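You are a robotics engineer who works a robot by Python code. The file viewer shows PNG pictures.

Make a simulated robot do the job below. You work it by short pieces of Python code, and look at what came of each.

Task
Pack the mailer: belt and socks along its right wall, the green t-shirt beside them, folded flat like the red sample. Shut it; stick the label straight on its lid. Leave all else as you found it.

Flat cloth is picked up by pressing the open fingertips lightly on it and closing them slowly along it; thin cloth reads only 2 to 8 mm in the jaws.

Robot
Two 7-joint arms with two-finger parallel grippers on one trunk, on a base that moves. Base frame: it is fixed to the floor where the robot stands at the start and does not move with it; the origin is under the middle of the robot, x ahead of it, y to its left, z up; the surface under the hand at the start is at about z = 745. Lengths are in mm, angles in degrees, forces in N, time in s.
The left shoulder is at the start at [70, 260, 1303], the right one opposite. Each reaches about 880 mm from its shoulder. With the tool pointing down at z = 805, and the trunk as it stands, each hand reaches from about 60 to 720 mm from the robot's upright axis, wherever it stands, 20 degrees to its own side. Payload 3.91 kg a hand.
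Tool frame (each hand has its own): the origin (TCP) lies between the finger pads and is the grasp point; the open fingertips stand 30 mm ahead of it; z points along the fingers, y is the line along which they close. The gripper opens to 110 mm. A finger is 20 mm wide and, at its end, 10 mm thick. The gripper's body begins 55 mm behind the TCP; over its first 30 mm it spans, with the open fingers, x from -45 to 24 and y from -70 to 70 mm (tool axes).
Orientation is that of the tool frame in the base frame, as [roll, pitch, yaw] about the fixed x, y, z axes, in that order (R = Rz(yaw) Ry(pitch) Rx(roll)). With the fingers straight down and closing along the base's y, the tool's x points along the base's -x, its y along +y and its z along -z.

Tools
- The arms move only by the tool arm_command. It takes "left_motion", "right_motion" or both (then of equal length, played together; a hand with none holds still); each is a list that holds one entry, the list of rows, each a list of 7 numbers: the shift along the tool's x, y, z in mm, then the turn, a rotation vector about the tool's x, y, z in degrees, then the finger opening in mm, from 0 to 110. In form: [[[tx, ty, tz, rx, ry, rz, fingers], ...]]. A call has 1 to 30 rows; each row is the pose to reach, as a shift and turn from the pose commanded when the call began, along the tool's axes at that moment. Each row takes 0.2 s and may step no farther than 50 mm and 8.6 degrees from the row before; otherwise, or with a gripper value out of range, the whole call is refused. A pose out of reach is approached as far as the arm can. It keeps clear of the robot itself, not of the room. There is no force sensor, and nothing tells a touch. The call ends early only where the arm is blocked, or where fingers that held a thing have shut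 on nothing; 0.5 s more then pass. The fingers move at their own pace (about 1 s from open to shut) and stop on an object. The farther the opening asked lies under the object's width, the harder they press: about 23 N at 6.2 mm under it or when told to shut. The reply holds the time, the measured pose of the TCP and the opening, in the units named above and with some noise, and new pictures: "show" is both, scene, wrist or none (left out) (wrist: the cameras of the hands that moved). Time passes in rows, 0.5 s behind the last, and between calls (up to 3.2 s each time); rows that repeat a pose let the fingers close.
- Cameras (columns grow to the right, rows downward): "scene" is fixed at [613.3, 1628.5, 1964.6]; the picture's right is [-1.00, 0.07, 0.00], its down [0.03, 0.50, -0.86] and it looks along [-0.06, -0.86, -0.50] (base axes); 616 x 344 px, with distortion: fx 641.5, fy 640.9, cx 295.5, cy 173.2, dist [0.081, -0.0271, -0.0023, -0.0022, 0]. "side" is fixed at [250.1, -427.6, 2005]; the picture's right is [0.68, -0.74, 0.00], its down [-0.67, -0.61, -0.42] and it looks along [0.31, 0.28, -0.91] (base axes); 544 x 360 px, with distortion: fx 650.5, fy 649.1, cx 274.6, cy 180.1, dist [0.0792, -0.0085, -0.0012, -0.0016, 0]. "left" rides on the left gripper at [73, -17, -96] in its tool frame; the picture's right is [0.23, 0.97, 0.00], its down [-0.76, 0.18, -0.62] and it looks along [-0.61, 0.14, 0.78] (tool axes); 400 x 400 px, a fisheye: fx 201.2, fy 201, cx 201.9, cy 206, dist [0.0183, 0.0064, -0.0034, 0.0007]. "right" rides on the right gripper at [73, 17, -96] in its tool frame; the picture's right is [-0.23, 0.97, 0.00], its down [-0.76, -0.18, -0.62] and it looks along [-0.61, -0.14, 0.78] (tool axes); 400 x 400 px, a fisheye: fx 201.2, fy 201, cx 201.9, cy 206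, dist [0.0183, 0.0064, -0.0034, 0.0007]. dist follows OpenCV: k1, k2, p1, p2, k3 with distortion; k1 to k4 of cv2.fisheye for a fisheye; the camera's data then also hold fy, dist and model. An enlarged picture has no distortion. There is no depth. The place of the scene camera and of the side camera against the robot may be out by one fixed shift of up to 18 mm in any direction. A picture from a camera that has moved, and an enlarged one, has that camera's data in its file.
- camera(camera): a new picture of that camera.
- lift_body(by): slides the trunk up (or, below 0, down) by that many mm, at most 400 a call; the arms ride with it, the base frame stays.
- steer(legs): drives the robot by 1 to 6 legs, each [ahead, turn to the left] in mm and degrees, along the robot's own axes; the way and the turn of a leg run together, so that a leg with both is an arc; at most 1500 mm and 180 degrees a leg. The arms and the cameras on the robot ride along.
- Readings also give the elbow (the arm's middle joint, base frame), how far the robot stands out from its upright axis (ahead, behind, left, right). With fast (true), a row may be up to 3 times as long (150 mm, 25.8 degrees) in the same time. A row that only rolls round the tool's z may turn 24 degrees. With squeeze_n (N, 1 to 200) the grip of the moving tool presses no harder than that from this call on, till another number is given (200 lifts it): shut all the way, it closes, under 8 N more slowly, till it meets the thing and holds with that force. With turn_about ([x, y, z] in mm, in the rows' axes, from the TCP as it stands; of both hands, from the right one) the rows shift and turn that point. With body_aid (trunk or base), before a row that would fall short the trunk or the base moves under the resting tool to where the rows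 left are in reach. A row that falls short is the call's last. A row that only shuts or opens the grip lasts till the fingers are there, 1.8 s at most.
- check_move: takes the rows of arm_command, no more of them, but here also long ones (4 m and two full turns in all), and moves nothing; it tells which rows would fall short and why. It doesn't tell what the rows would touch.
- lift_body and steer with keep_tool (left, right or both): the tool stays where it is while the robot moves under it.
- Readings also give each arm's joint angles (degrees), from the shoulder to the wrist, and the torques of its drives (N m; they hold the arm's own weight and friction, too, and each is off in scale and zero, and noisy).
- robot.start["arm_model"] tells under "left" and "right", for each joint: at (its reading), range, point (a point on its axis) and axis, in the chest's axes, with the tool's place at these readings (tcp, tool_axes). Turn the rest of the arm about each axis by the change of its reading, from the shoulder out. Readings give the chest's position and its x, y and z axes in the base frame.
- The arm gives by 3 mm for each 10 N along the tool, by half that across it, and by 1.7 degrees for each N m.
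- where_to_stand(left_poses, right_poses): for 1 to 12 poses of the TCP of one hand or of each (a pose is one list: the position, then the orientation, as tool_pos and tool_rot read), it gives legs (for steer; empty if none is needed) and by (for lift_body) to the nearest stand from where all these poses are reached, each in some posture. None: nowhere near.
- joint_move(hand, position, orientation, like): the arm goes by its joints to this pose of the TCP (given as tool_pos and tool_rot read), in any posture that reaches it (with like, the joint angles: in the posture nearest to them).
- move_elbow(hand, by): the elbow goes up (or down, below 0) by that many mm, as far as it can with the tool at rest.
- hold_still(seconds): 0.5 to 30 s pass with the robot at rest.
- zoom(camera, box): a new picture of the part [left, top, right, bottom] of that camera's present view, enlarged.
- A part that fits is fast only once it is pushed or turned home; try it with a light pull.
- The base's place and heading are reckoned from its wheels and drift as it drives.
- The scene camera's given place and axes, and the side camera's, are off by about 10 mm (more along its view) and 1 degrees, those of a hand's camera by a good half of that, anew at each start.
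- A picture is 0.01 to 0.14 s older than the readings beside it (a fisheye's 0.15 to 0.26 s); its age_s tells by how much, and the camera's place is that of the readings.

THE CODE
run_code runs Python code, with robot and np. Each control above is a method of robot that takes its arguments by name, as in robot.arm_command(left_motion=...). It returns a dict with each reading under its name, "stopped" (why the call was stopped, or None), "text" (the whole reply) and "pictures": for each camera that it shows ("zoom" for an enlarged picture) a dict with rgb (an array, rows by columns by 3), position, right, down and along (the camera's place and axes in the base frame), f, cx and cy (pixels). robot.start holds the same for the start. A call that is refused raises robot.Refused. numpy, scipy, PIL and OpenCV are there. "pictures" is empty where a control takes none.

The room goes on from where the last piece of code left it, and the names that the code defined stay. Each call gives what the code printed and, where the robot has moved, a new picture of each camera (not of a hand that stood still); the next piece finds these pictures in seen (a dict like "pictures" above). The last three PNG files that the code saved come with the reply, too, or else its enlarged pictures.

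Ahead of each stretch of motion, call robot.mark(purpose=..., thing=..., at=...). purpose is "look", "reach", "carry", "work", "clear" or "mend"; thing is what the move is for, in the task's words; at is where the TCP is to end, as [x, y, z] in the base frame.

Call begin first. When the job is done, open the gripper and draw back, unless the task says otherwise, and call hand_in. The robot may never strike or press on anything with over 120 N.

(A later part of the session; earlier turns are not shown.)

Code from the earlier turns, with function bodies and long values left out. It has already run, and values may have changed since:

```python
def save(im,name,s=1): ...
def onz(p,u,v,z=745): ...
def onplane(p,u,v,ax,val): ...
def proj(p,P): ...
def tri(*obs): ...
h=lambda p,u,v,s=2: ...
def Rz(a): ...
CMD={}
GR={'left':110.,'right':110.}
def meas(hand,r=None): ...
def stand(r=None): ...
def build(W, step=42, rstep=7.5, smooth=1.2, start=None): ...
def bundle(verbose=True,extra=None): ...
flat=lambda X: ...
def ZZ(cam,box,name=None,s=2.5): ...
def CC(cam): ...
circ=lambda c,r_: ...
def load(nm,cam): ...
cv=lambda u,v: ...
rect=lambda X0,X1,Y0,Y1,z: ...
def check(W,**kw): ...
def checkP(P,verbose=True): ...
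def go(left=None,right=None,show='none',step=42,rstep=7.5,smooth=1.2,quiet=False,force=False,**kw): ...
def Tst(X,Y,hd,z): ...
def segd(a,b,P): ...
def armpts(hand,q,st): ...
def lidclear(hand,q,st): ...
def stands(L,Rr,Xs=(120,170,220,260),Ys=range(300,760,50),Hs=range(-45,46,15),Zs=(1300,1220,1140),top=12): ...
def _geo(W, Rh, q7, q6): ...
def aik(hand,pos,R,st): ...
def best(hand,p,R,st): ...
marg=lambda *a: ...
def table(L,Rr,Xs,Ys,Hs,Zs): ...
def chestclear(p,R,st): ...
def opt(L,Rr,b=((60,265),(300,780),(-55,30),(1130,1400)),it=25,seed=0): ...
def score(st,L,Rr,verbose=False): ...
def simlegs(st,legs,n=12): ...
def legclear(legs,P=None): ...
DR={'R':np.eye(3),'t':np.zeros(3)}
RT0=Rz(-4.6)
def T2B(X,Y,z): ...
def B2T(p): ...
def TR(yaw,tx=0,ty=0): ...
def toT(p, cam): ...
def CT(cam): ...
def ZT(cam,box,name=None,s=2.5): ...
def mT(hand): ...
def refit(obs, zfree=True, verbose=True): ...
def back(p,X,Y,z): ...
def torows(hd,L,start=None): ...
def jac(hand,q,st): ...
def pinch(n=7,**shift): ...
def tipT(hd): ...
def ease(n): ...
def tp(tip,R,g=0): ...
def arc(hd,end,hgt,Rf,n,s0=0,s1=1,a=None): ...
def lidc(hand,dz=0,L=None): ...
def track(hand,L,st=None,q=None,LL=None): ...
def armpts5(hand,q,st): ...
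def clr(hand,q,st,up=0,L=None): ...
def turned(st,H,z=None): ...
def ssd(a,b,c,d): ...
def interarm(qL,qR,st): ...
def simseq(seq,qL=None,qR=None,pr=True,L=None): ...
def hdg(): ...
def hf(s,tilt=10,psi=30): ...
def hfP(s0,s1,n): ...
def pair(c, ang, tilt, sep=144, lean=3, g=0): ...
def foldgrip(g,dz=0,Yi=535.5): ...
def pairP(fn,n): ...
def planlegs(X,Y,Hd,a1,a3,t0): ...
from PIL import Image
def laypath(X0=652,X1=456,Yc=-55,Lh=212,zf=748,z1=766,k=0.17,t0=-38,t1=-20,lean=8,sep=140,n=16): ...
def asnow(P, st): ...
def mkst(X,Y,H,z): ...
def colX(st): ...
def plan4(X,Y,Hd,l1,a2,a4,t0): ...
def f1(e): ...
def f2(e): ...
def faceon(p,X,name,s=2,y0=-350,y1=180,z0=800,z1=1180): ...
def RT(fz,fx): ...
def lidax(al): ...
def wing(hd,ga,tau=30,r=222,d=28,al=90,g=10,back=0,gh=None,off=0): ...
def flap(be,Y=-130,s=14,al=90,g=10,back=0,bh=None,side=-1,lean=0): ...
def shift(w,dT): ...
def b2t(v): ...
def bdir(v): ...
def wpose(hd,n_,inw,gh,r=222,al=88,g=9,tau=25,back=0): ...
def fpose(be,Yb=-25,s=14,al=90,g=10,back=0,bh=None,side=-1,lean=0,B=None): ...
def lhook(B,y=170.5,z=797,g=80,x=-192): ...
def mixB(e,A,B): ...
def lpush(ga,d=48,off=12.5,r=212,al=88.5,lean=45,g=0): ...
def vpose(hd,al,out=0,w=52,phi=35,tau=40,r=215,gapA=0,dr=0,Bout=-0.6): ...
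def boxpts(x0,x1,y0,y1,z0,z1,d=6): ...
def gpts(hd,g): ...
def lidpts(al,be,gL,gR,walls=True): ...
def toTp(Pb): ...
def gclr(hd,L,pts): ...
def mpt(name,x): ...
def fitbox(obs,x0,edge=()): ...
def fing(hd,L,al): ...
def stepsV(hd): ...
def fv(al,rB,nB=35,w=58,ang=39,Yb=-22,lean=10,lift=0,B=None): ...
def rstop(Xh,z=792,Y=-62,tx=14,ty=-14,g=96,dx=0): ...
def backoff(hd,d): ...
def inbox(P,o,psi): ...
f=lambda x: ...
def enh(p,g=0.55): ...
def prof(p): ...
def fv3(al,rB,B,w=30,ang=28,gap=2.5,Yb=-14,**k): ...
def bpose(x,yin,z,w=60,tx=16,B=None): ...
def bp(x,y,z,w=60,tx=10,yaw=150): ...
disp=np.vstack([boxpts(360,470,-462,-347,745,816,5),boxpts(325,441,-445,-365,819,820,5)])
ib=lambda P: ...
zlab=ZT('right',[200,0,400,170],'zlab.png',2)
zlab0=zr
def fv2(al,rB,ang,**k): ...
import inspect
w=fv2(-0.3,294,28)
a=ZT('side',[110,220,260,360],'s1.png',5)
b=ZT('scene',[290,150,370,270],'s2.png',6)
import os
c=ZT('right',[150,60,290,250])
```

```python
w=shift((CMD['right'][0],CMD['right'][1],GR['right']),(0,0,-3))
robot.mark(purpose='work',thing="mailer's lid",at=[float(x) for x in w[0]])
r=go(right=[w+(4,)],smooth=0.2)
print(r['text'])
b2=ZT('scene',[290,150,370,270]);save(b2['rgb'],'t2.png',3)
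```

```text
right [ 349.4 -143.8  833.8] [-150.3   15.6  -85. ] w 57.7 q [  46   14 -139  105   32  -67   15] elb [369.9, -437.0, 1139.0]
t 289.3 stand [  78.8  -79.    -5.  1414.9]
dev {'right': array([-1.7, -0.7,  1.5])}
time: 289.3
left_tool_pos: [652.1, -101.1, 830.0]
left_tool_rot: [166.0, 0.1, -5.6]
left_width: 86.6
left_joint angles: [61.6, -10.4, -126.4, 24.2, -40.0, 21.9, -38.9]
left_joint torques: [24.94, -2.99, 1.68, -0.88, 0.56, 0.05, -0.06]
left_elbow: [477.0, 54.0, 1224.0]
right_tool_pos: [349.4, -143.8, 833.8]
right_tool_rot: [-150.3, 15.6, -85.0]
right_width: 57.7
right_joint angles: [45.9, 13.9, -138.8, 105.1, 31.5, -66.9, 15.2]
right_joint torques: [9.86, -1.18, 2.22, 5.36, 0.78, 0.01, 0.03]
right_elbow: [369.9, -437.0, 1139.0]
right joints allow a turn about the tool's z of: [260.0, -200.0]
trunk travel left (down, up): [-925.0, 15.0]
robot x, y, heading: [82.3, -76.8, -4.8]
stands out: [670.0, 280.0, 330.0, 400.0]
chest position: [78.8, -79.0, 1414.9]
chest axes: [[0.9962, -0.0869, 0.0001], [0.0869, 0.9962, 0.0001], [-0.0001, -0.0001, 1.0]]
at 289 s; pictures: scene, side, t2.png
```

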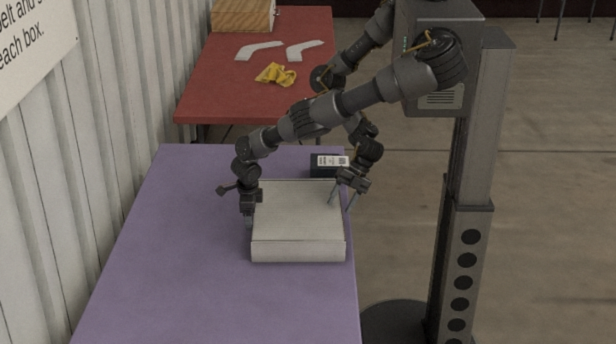

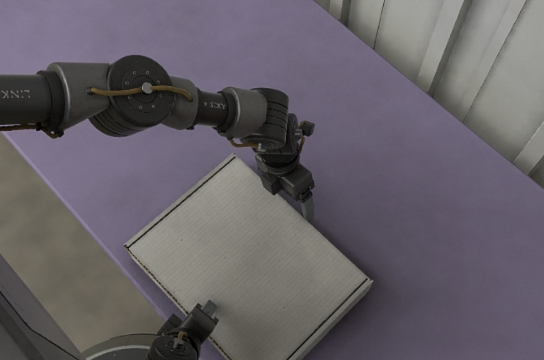

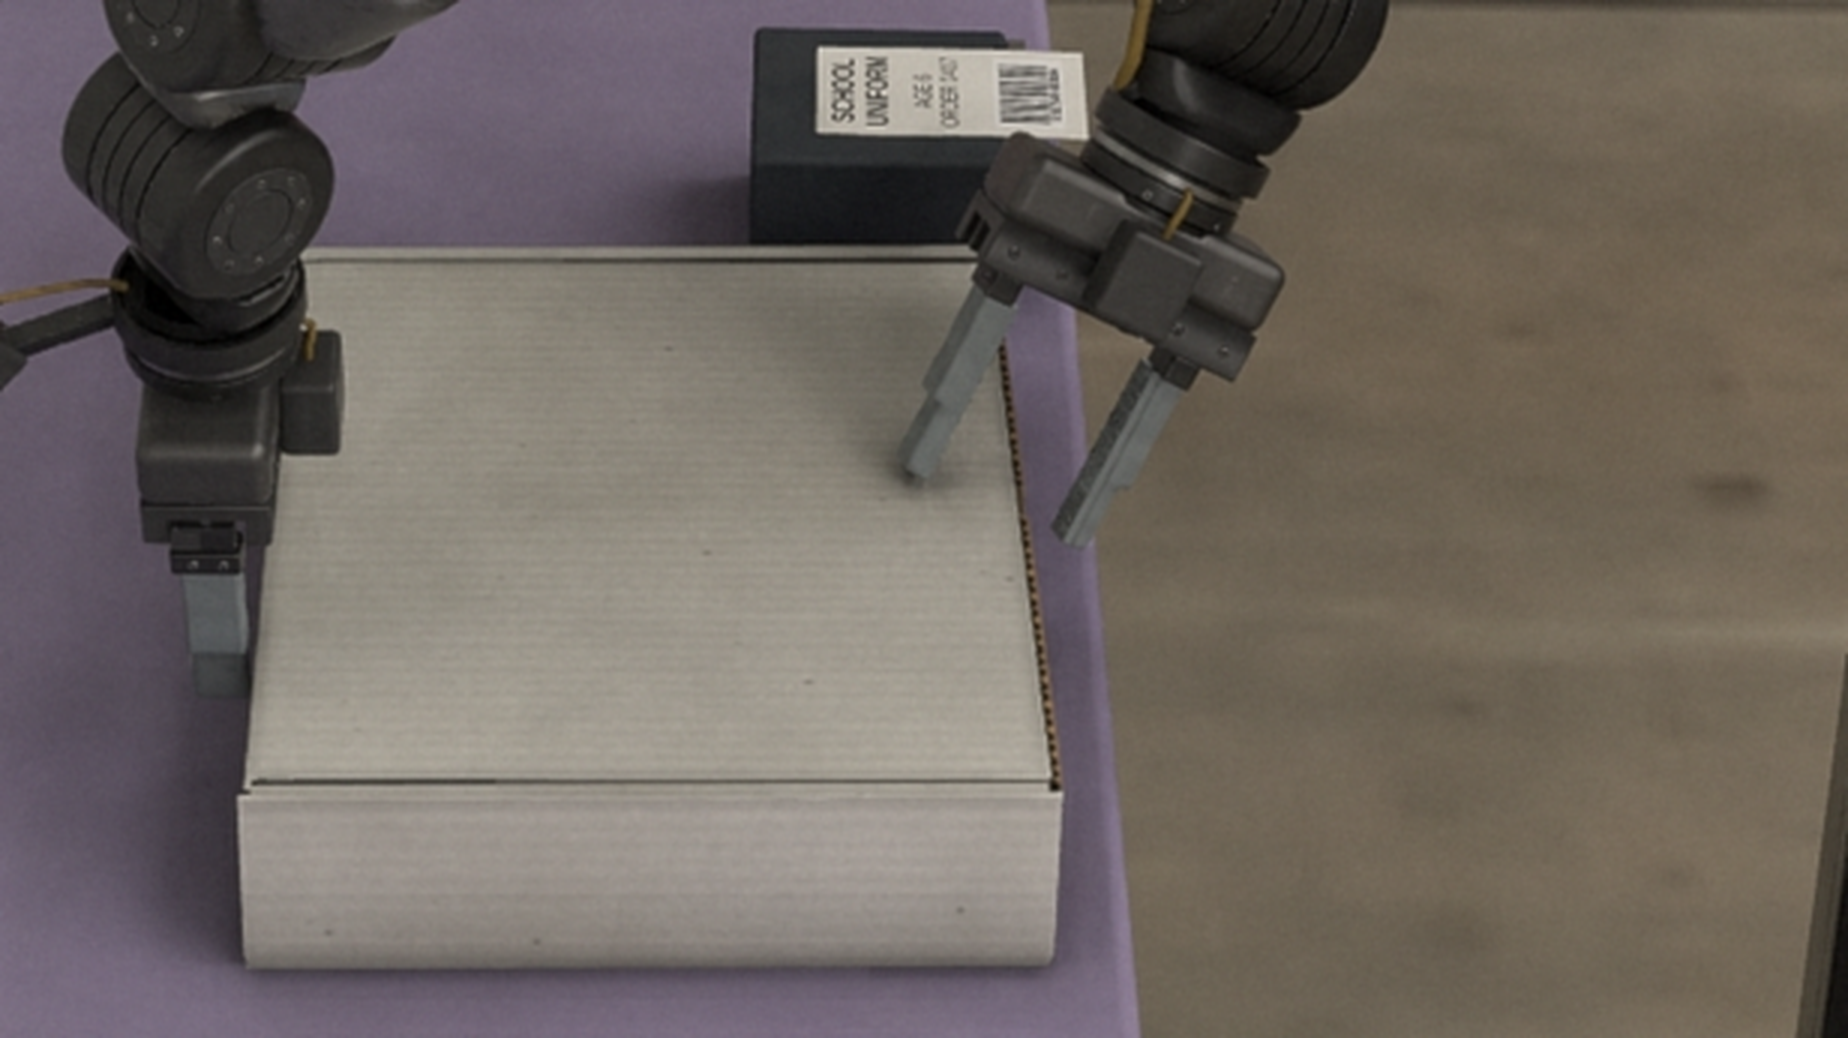

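```python
print(DR,RT0)
for hd in ['left','right']:
    print(hd,[ (j['range']) for j in robot.start['arm_model'][hd]['joints']] if 'joints' in robot.start['arm_model'][hd] else robot.start['arm_model'][hd])
save(zlab['rgb'],'t1.png',2);save(zlab0['rgb'],'t2.png',2)
```

```text
{'R': array([[ 1.,  0.,  0.],
       [-0.,  1.,  0.],
       [ 0.,  0.,  1.]]), 't': array([-4.6,  1.4,  0. ])} [[ 1.   0.1  0. ]
 [-0.1  1.   0. ]
 [ 0.   0.   1. ]]
left {'at': [23.35, -8.64, -18.57, 90.21, -0.67, -114.95, 21.08], 'range': [[-66.0, 170.0], [-23.0, 147.0], [-147.0, 147.0], [2.0, 144.0], [-84.0, 84.0], [-115.0, 115.0], [-172.0, 172.0]], 'point': [[69.8, 188.0, 0.0], [69.8, 260.4, 0.0], [114.3, 243.3, -103.0], [244.5, 193.7, -330.4], [454.0, 116.1, -260.3], [519.6, 90.9, -227.5], [519.6, 90.9, -282.5]], 'axis': [[0.0, -1.0, 0.0002], [0.918, 0.0001, 0.3965], [-0.392, 0.1503, 0.9076], [-0.3488, -0.9372, 0.0046], [-0.3952, 0.1515, 0.906], [-0.3588, -0.9334, -0.0004], [-0.0015, 0.0002, 1.0]], 'slides': [False, False, False, False, False, False, False], 'tcp': [519.8, 90.9, -417.5], 'tool_axes': [[-1.0, -0.0009, -0.0015], [-0.0009, 1.0, -0.0002], [0.0015, -0.0002, -1.0]]}
right {'at': [81.21, 54.53, -102.42, 126.17, -76.96, -15.59, 160.68], 'range': [[-66.0, 170.0], [-23.0, 147.0], [-147.0, 147.0], [2.0, 144.0], [-84.0, 84.0], [-115.0, 115.0], [-172.0, 172.0]], 'point': [[69.8, -187.6, 0.1], [69.8, -259.9, 0.1], [134.9, -352.4, -9.9], [310.1, -550.5, -43.7], [400.9, -342.9, -102.5], [381.2, -335.9, -177.2], [381.3, -335.9, -232.2]], 'axis': [[0.0, -1.0, 0.0002], [-0.1527, -0.0002, -0.9883], [0.5735, -0.8144, -0.0885], [0.3222, 0.125, 0.9384], [0.9075, -0.3231, -0.2686], [0.3354, 0.9421, -0.0001], [0.0001, -0.0002, -1.0]], 'slides': [False, False, False, False, False, False, False], 'tcp':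 [381.3, -335.9, -367.2], 'tool_axes': [[-1.0, 0.0048, -0.0001], [0.0048, 1.0, -0.0002], [0.0001, -0.0002, -1.0]]}
at 289 s; pictures: t1.png, t2.png
```

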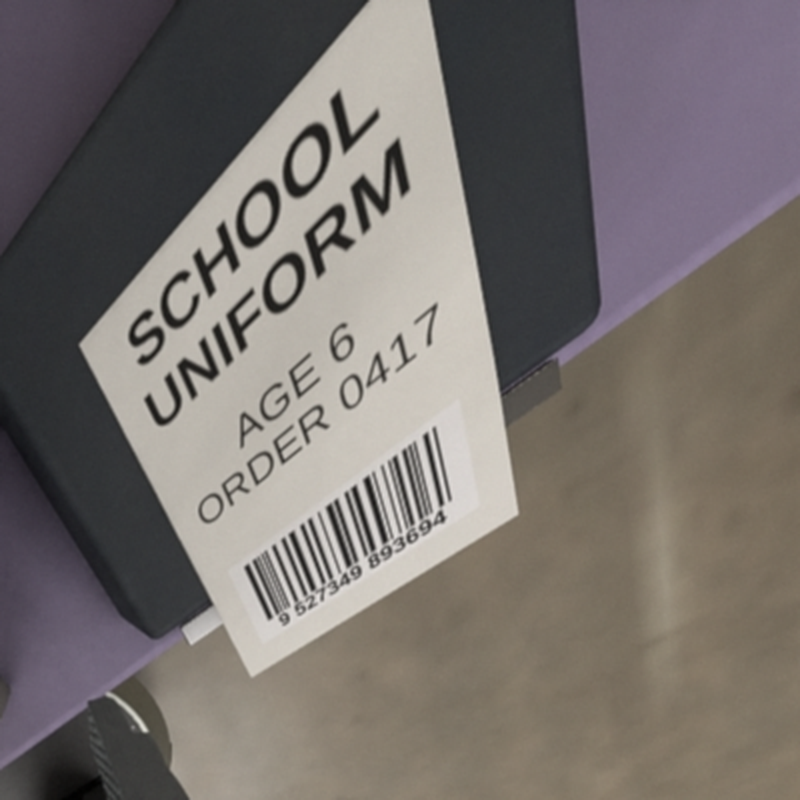

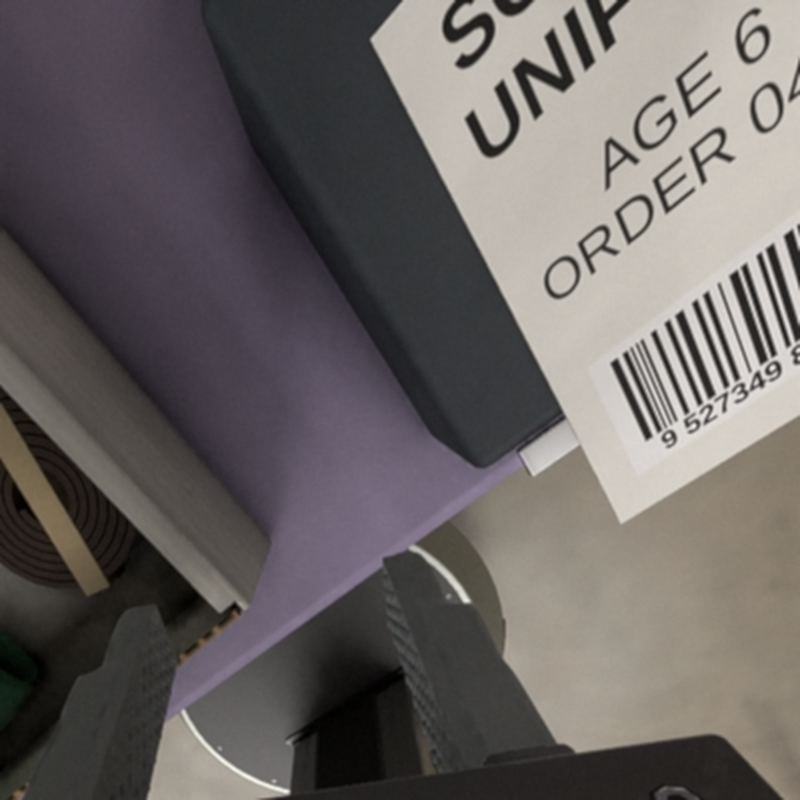

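```python
def LRot(down=0,yaw=0):
    # fingers along +X turned by yaw, nose-down by 'down'; camera to -Y
    M=Rz(yaw);fz=M@np.array([np.cos(np.radians(down)),0,-np.sin(np.radians(down))]);fx=M@np.array([0,-1,0.])
    return RT(fz,fx)
st0=stand();print(st0,B2T([st0[0],st0[1],0]))
poses={'pre':tp((290,-403,819.5),LRot(0,-1.7),30),'pick':tp((347,-404,819.5),LRot(0,-1.7),30),'mid':tp((360,-250,900),LRot(5,0),0),'pl12':tp((435,-84,842),LRot(12,1.6),0),'pl26':tp((475,-83,862),LRot(26,1.6),0)}
for back in [0,100,200,300]:
  for dz in [0,-100,-200]:
    c,s=np.cos(np.radians(st0[2])),np.sin(np.radians(st0[2]))
    st=(st0[0]-back*c,st0[1]-back*s,st0[2],st0[3]+dz)
    o=[]
    for k,w in poses.items():
        a=aik('right',w[0],w[1],st)
        if a is None: o.append(k+':none');continue
        Q,m,el=a;i=m.argmax();o.append(f"{k}:{m[i]:.0f} {np.round(Q[i]).astype(int).tolist()}")
    print(back,dz,' | '.join(o))
```

```text
(78.8, -79.0, np.float64(-4.985376054621685), 1414.9) [ 90.7 -72.    0. ]
0 0 pre:31 [-35, 11, -21, 60, 51, 57, -48] | pick:35 [-30, 13, -24, 64, 49, 49, -51] | mid:31 [-35, 13, -45, 94, 51, 26, -78] | pl12:18 [-13, -5, -64, 65, 65, 12, -72] | pl26:22 [-10, -1, -62, 85, 61, -13, -87]
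0 -100 pre:20 [-46, 25, -33, 92, 58, 39, -57] | pick:26 [-40, 26, -33, 94, 54, 32, -60] | mid:25 [-41, 19, -48, 118, 50, 17, -93] | pl12:22 [-20, -1, -62, 95, 60, 6, -96] | pl26:18 [-17, -5, -58, 108, 61, -18, -111]
0 -200 pre:14 [-52, 37, -42, 116, 65, 30, -68] | pick:17 [-43, 40, -47, 118, 67, 21, -70] | mid:5 [-56, 8, -32, 139, 26, 8, -108] | pl12:19 [-26, -4, -61, 117, 56, 0, -117] | pl26:3 [-29, -20, -49, 126, 52, -21, -138]
100 0 pre:37 [-27, 14, -24, 65, 45, 45, -54] | pick:38 [-21, 15, -27, 64, 44, 40, -54] | mid:36 [-23, 14, -44, 93, 48, 15, -78] | pl12:18 [1, -5, -69, 57, 66, 0, -64] | pl26:23 [6, 0, -68, 75, 60, -25, -75]
100 -100 pre:30 [-36, 27, -34, 95, 52, 27, -62] | pick:36 [-30, 26, -32, 95, 46, 22, -63] | mid:27 [-25, 19, -49, 117, 52, 3, -92] | pl12:22 [-5, -1, -63, 89, 62, -6, -90] | pl26:20 [0, -3, -59, 98, 63, -30, -102]
100 -200 pre:24 [-42, 36, -37, 119, 55, 16, -72] | pick:26 [-34, 37, -36, 118, 53, 9, -72] | mid:7 [-43, -9, -13, 137, 5, -9, -106] | pl12:19 [-7, -3, -62, 110, 65, -14, -111] | pl26:8 [1, -11, -57, 115, 76, -36, -129]
200 0 pre:39 [-15, 16, -30, 61, 45, 36, -53] | pick:38 [-8, 15, -32, 56, 45, 33, -51] | mid:35 [-10, 12, -44, 87, 46, 8, -75] | pl12:16 [29, -7, -122, 35, 67, -48, -19] | pl26:26 [37, 3, -107, 60, 51, -54, -27]
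200 -100 pre:40 [-26, 23, -26, 94, 38, 20, -66] | pick:45 [-19, 22, -25, 90, 34, 17, -66] | mid:34 [-14, 15, -42, 110, 44, -6, -89] | pl12:22 [11, -1, -66, 77, 61, -17, -78] | pl26:24 [19, 1, -66, 84, 59, -42, -81]
200 -200 pre:28 [-29, 34, -31, 116, 46, 5, -72] | pick:32 [-19, 35, -36, 112, 47, -1, -69] | mid:15 [-6, 19, -54, 129, 61, -21, -104] | pl12:20 [8, -3, -59, 98, 62, -24, -101] | pl26:24 [69, 12, -112, 104, 0, -91, 21]
300 0 pre:37 [-1, 14, -35, 50, 45, 32, -48] | pick:34 [8, 11, -35, 37, 44, 34, -45] | mid:35 [5, 12, -49, 74, 47, 2, -66] | pl12:5 [40, -13, -142, 19, 26, -54, 30] | pl26:19 [46, -4, -110, 40, 23, -46, 3]
300 -100 pre:47 [-12, 24, -30, 86, 37, 13, -63] | pick:46 [-3, 23, -32, 78, 36, 11, -60] | mid:38 [1, 15, -43, 98, 43, -12, -81] | pl12:23 [44, 0, -115, 56, 61, -54, -27] | pl26:29 [54, 6, -104, 69, 25, -62, -9]
300 -200 pre:36 [-15, 31, -30, 108, 39, -3, -69] | pick:42 [-5, 32, -33, 102, 38, -6, -65] | mid:28 [5, 17, -45, 116, 49, -28, -93] | pl12:24 [27, 1, -69, 81, 60, -35, -78] | pl26:35 [63, 12, -99, 86, 12, -74, -3]
at 289 s; pictures: none, as the robot has not moved
```

```python
cur=lambda hd:(CMD[hd][0],CMD[hd][1],GR[hd])
WR=[shift(cur('right'),(-8,0,35))+(30,), tp((335,-240,885),LRot(42,4),45), tp((292,-380,868),LRot(16,-1),34), tp((292,-403,845),LRot(8,-1.7),30)]
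WL=[shift(cur('left'),(1,0,45))+(30,), tp((650,-35,890),TR(-180,0,-12),60), tp((620,-20,905),TR(-180,0,-8),36), tp((620,-20,905),TR(-180,0,-8),36)]
P=build({'left':WL,'right':WR})
checkP(P)
tr=track('right',P['right']);tl=track('left',P['left'])
for (q,e),(ql,el),w in list(zip(tr,tl,P['right']))[::2]: print(np.round(q).astype(int),round(float(np.max(e)),1),np.round(ql).astype(int),np.round(B2T(w[0]+30*w[1][:,2])))
shut=np.vstack([boxpts(365,652,-272,110,745,823,6)])
print(gclr('right',P['right'],shut));print(gclr('right',P['right'],disp));print(gclr('left',P['left'],shut))
# whole chain
P2=build({'right':WR+[poses['pre'],poses['pick'],tp((335,-400,850),LRot(0,-1.7),0),poses['mid'],poses['pl12']]})
checkP(P2)
```

```text
11 rows: every row is in reach
[  46   14 -139  107   32  -68   15] 0.0 [  64   -8 -124   30  -41   19  -38] [ 379. -100.  817.]
[  25   20 -124  113   83  -65  -55] 0.1 [  70   -2 -119   48  -45   11  -34] [ 364. -134.  852.]
[ -8  27 -89 119  83 -38 -89] 0.0 [  74    2 -117   58  -48    6  -30] [ 342. -214.  877.]
[-15  35 -89 112  83 -17 -77] 0.0 [  76    4 -116   65  -50    3  -27] [ 320. -291.  878.]
[-24  37 -79  94  83   4 -56] 0.0 [  77    5 -116   71  -52   -1  -23] [ 296. -368.  868.]
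[-28  29 -66  71  83  19 -39] 0.0 [  77    5 -116   72  -53   -1  -22] [ 292. -403.  845.]
[(5, 60), (15, 82), (25, 100), (38, 118), (53, 134), (63, 142), (68, 146), (87, 152), (116, 164), (136, 171), (142, 173)]
[(219, 133), (222, 143), (201, 139), (167, 134), (133, 139), (104, 144), (73, 128), (47, 123), (43, 122), (38, 116), (35, 113)]
[(3, 54), (4, 81), (21, 99), (35, 112), (49, 126), (60, 137), (66, 143), (71, 149), (76, 154), (78, 156), (78, 156)]
23 rows: every row is in reach
at 289 s; pictures: scene, side
```

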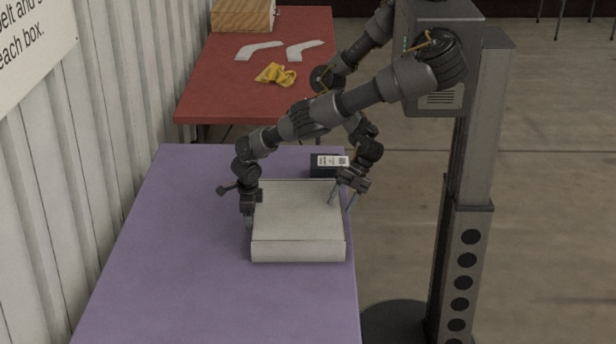

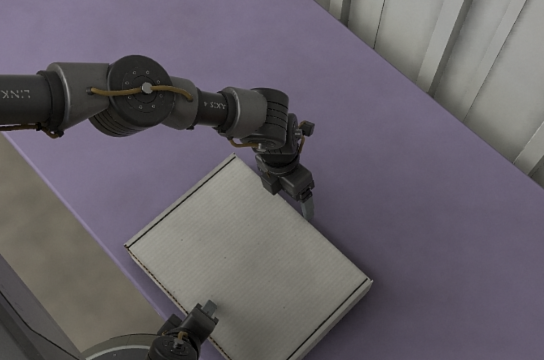

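```python
robot.mark(purpose='reach',thing='label',at=[float(x) for x in poses['pick'][0]])
r=go(left=WL,right=WR,step=34,rstep=5.5)
```

```text
left [609.7 -75.1 935.5] [171.9   0.1  -5.6] w 36.6 q [  76    6 -114   72  -55   -2  -24] elb [536.0, 153.0, 1312.0]
right [ 216.7 -425.8  849.9] [-97.8   0.1 -96.9] w 30.4 q [-36  26 -48  76  69  30 -46] elb [-72.0, -473.0, 1118.0]
t 295.9 stand [  79.1  -79.    -5.  1414.9]
dev {'left': array([-1.4, -1.2,  0.8]), 'right': array([-1.2, -1.7,  0.7])}
at 296 s; pictures: scene, right, left, side
```

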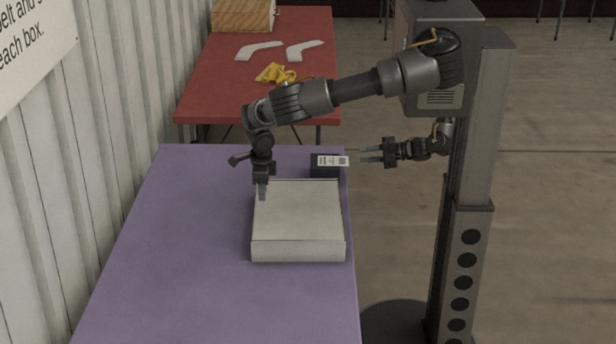

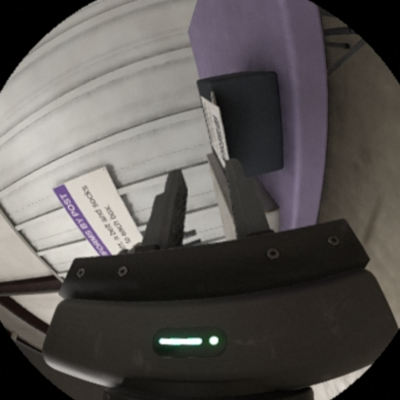

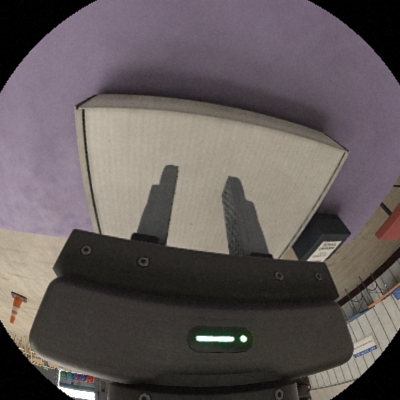

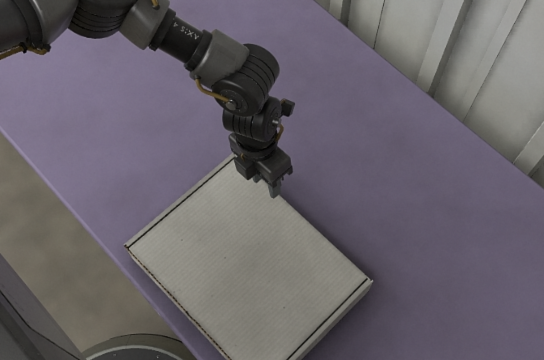

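```python
zl1=ZT('right',[170,70,270,180],'t1.png',3)
zs1=ZT('scene',[300,135,410,190],'t2.png',3)
zb1=ZT('scene',[240,165,360,270],'t3.png',3)
```

```text
at 296 s; pictures: t1.png, t2.png, t3.png
```

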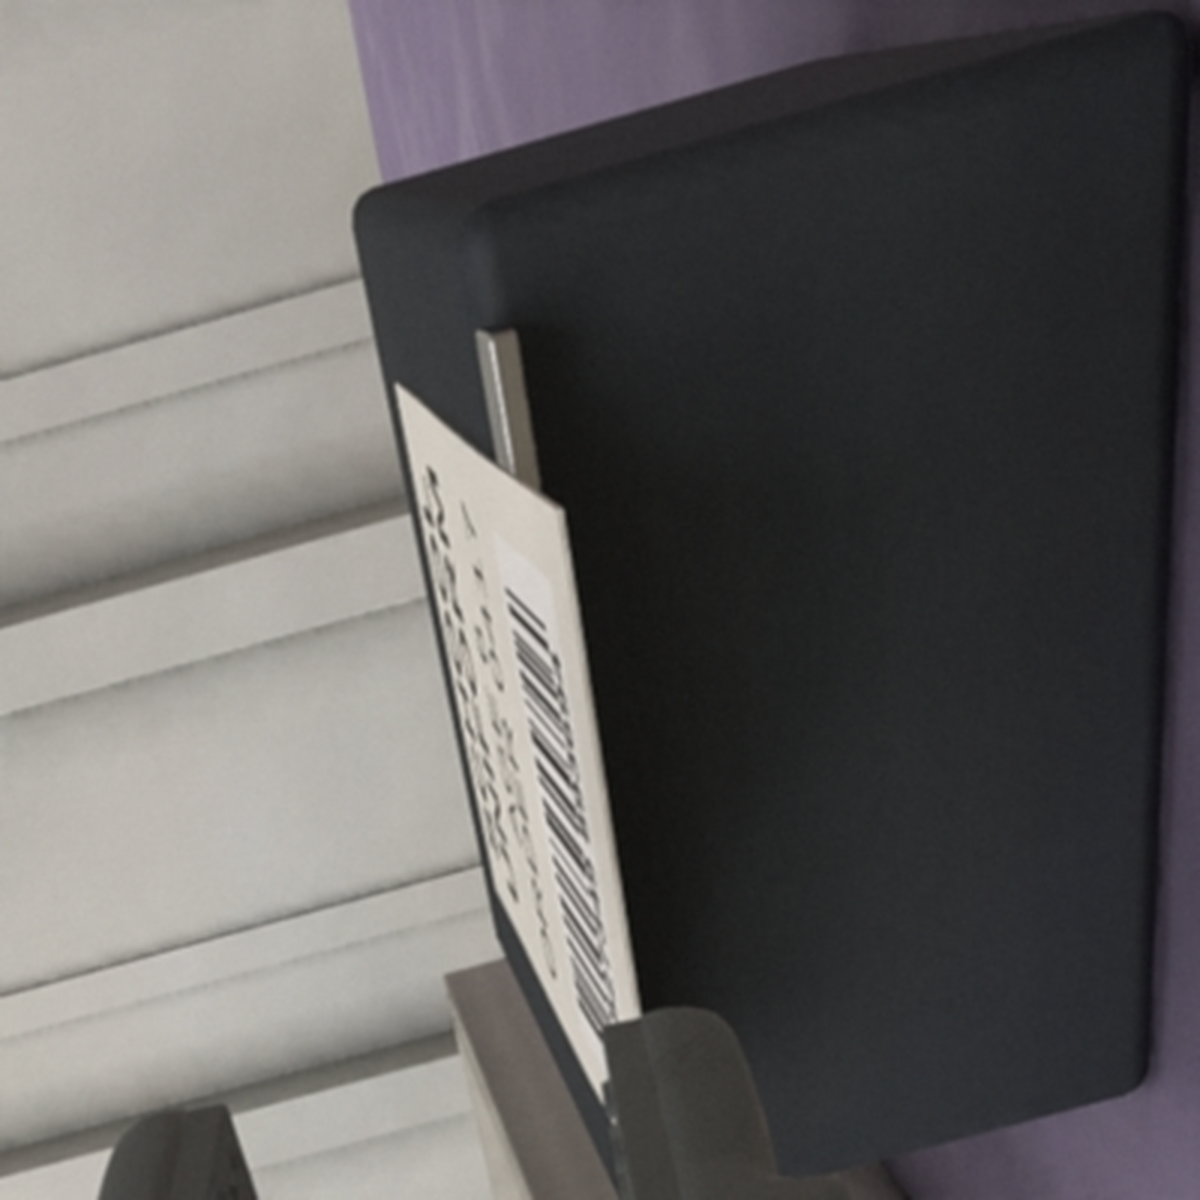

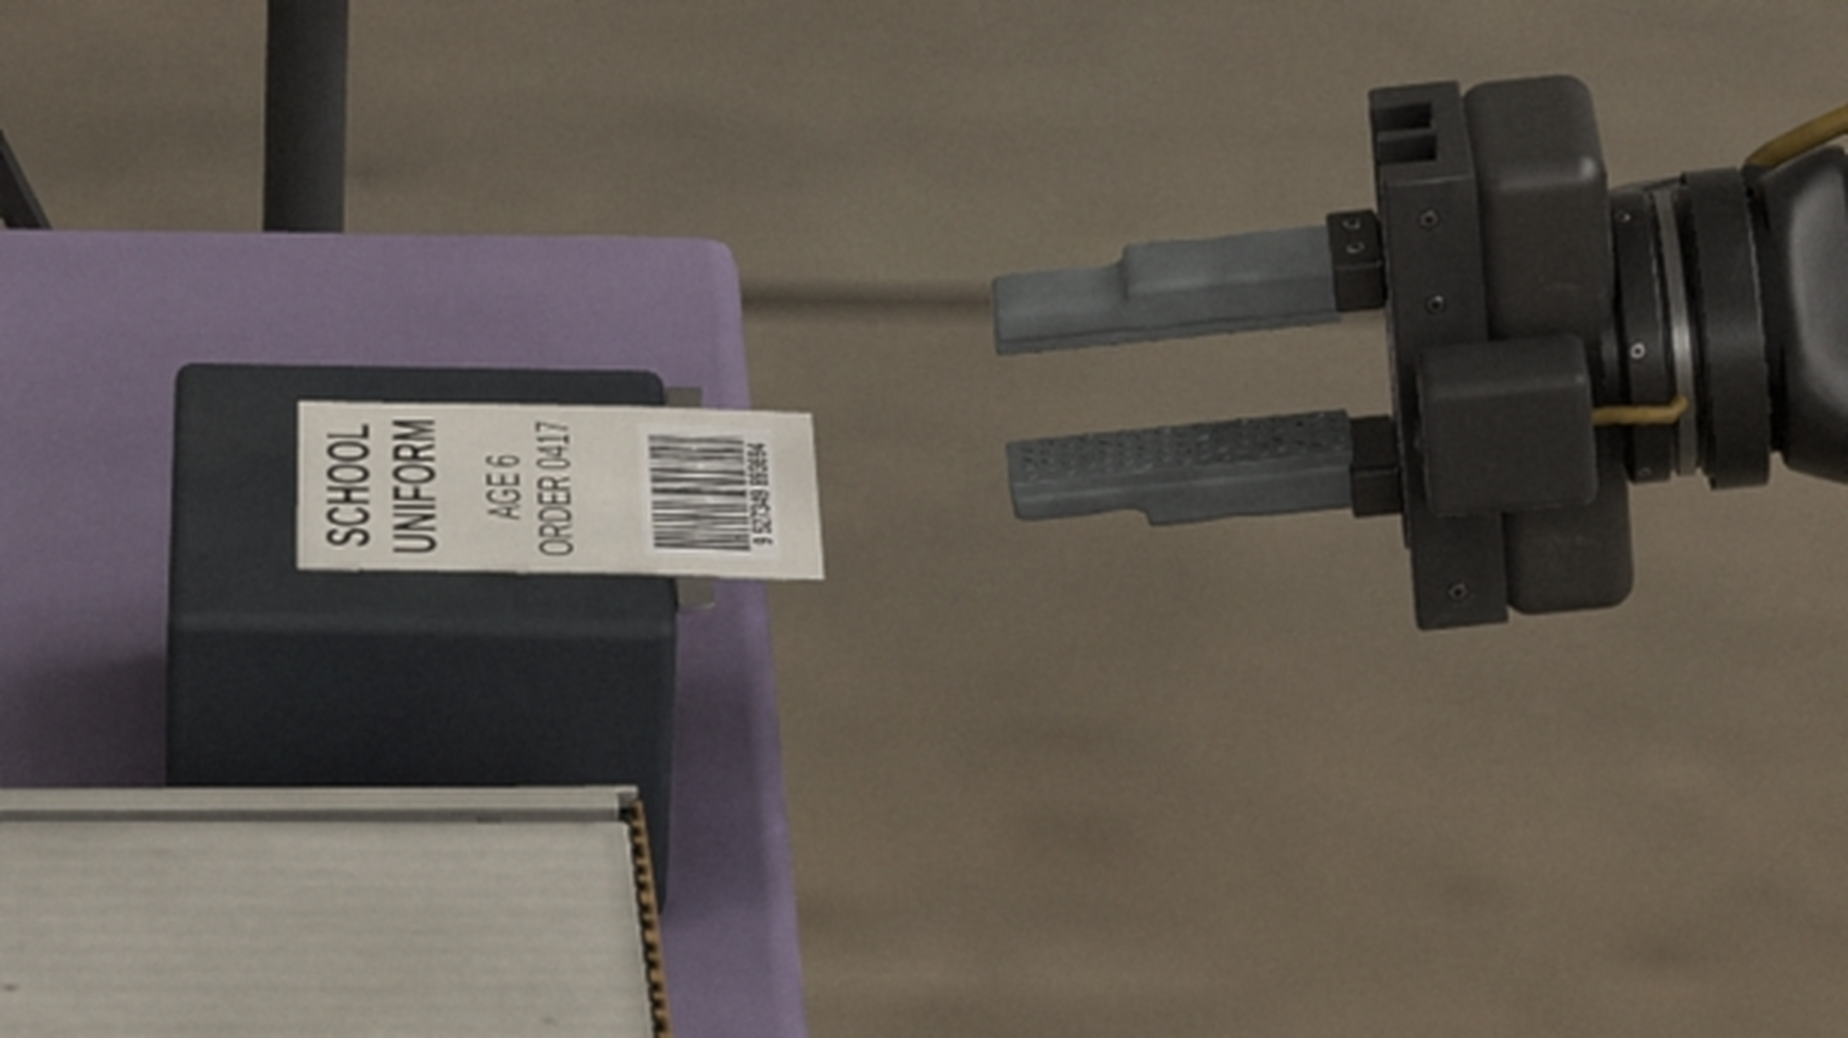

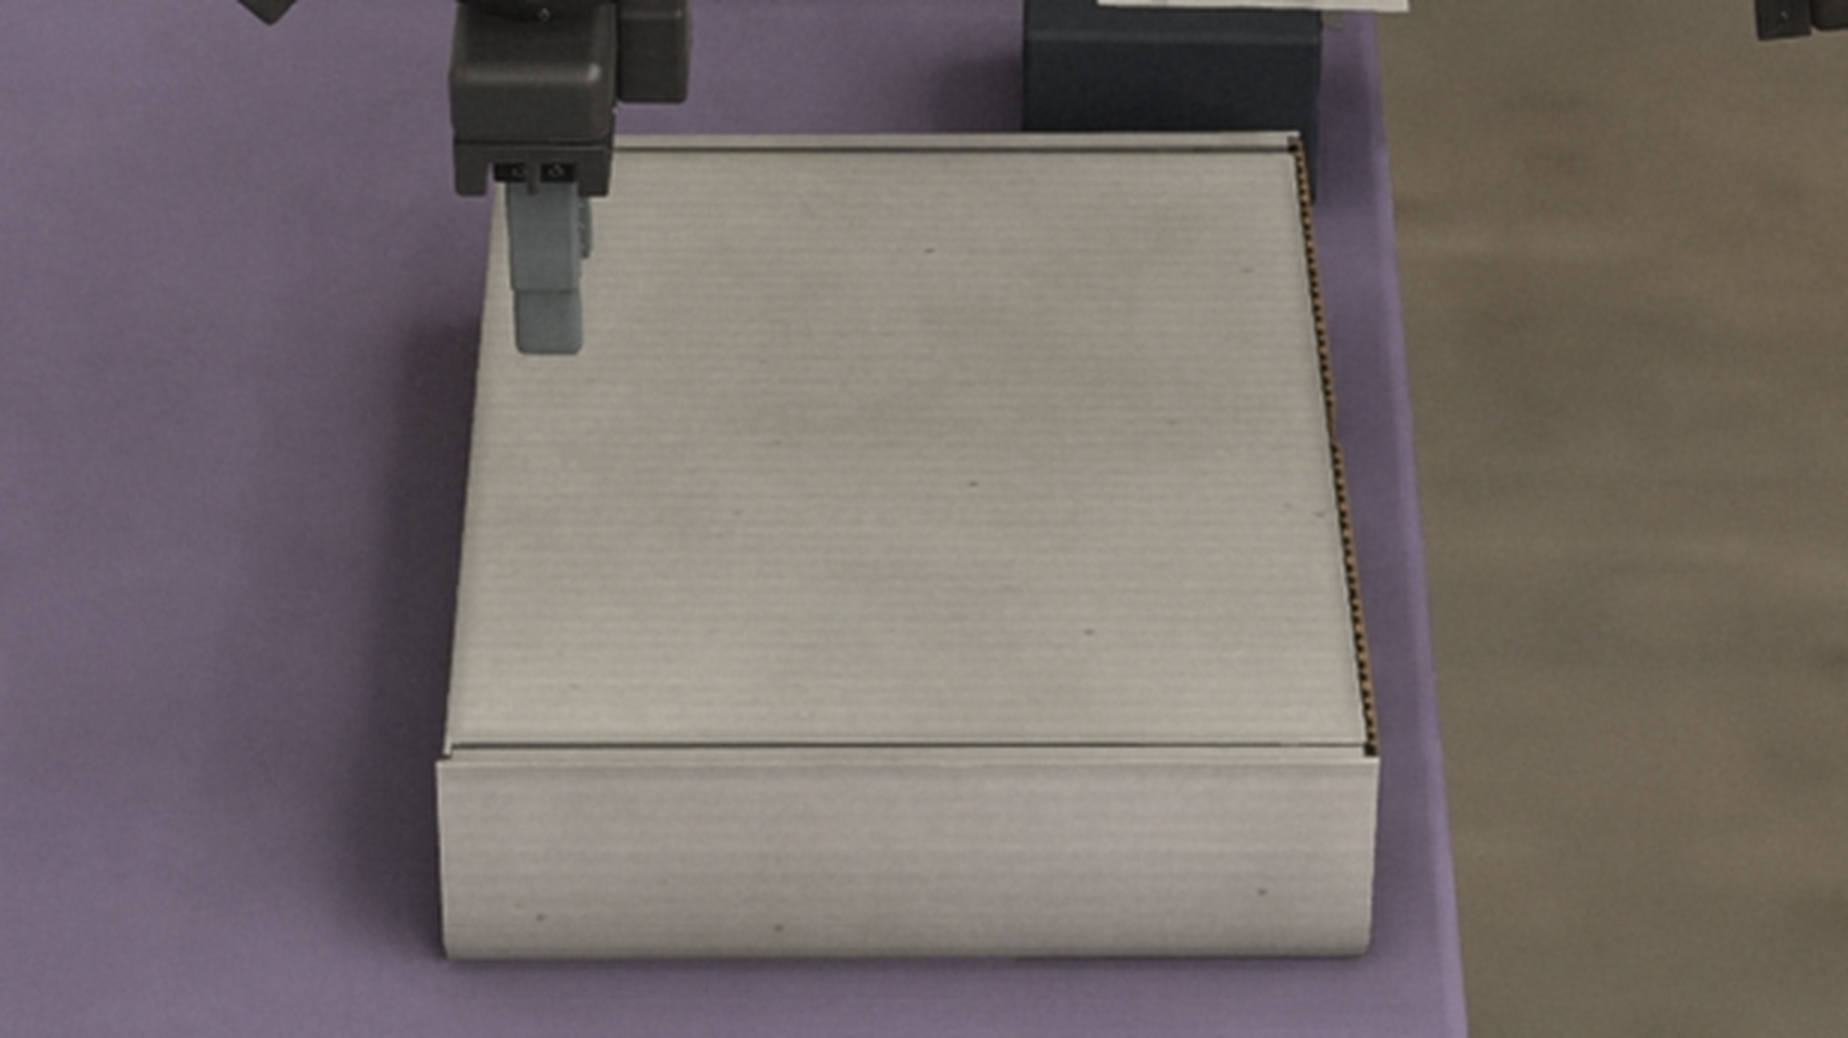

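```python
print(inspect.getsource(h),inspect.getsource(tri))
for nm,a,b in [('nearR',(562,509),(811,413)),('farR',(396,382),(299,402)),('plate',(497,332),(700,388))]:
    print(nm,tri(h(zl1,*a,3),h(zs1,*b,3)))
print('old',tri(h(zl1,562,509,3),h(zlab,519,514,2)))
for z in (818,819.5):
  print([np.round(onz(*h(zs1,*u,3),z),1) for u in [(811,413),(824,579),(298,568),(299,402),(700,388),(716,603)]])
print('edge on X=326',onplane(*h(zl1,562,509,3),0,325),onplane(*h(zl1,638,1015,3),0,326.5))
# finger tips in scene vs model
p,R=meas('right')
for k in (1,-1):
  for x in (-10,10):
    q=B2T(p+R@np.array([x,k*15.2,30]));print(k,x,np.round(q,1),np.round(proj(zs1,q[None])*3),np.round(proj(zl1,q[None])*3))
```

```text
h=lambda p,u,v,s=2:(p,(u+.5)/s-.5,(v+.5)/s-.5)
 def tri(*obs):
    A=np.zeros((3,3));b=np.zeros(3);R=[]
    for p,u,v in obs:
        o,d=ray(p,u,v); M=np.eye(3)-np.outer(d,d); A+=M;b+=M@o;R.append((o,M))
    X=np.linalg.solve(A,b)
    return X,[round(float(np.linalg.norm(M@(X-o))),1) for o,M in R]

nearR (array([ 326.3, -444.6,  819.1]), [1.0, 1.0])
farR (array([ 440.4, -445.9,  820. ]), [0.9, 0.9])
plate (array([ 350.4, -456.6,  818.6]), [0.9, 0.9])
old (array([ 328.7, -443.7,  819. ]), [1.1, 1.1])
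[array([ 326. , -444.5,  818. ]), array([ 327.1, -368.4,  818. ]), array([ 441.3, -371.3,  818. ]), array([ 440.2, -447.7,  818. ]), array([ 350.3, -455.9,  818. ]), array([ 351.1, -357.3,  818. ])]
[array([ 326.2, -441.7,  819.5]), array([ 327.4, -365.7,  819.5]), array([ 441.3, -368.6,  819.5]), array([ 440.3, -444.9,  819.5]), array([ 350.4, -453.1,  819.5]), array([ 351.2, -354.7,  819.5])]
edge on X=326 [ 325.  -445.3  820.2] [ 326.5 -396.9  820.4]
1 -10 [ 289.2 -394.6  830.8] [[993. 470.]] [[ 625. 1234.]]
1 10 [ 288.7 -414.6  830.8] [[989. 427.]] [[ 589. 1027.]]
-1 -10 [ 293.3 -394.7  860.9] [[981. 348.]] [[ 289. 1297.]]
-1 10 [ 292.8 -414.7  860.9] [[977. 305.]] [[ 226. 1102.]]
at 296 s; pictures: none, as the robot has not moved
```

```python
Rp=LRot(0,-1.4)
W=[tp((312,-402.5,820),Rp,22)+(20,),tp((350,-403.5,819.1),Rp,14)+(16,)]
r=go(right=W,rstep=4)
zl2=ZT('right',[150,110,260,220],'t1.png',3)
zs2=ZT('scene',[300,135,410,190],'t2.png',3)
```

```text
right [ 274.5 -431.8  820.3] [-89.8   0.  -96.8] w 15.4 q [-25  16 -40  56  69  42 -36] elb [-17.0, -420.0, 1071.0]
t 297.6 stand [  79.1  -78.9   -5.  1414.9]
dev {'right': array([-0.8, -1.5,  1.2])}
at 298 s; pictures: scene, right, side, t1.png, t2.png
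```

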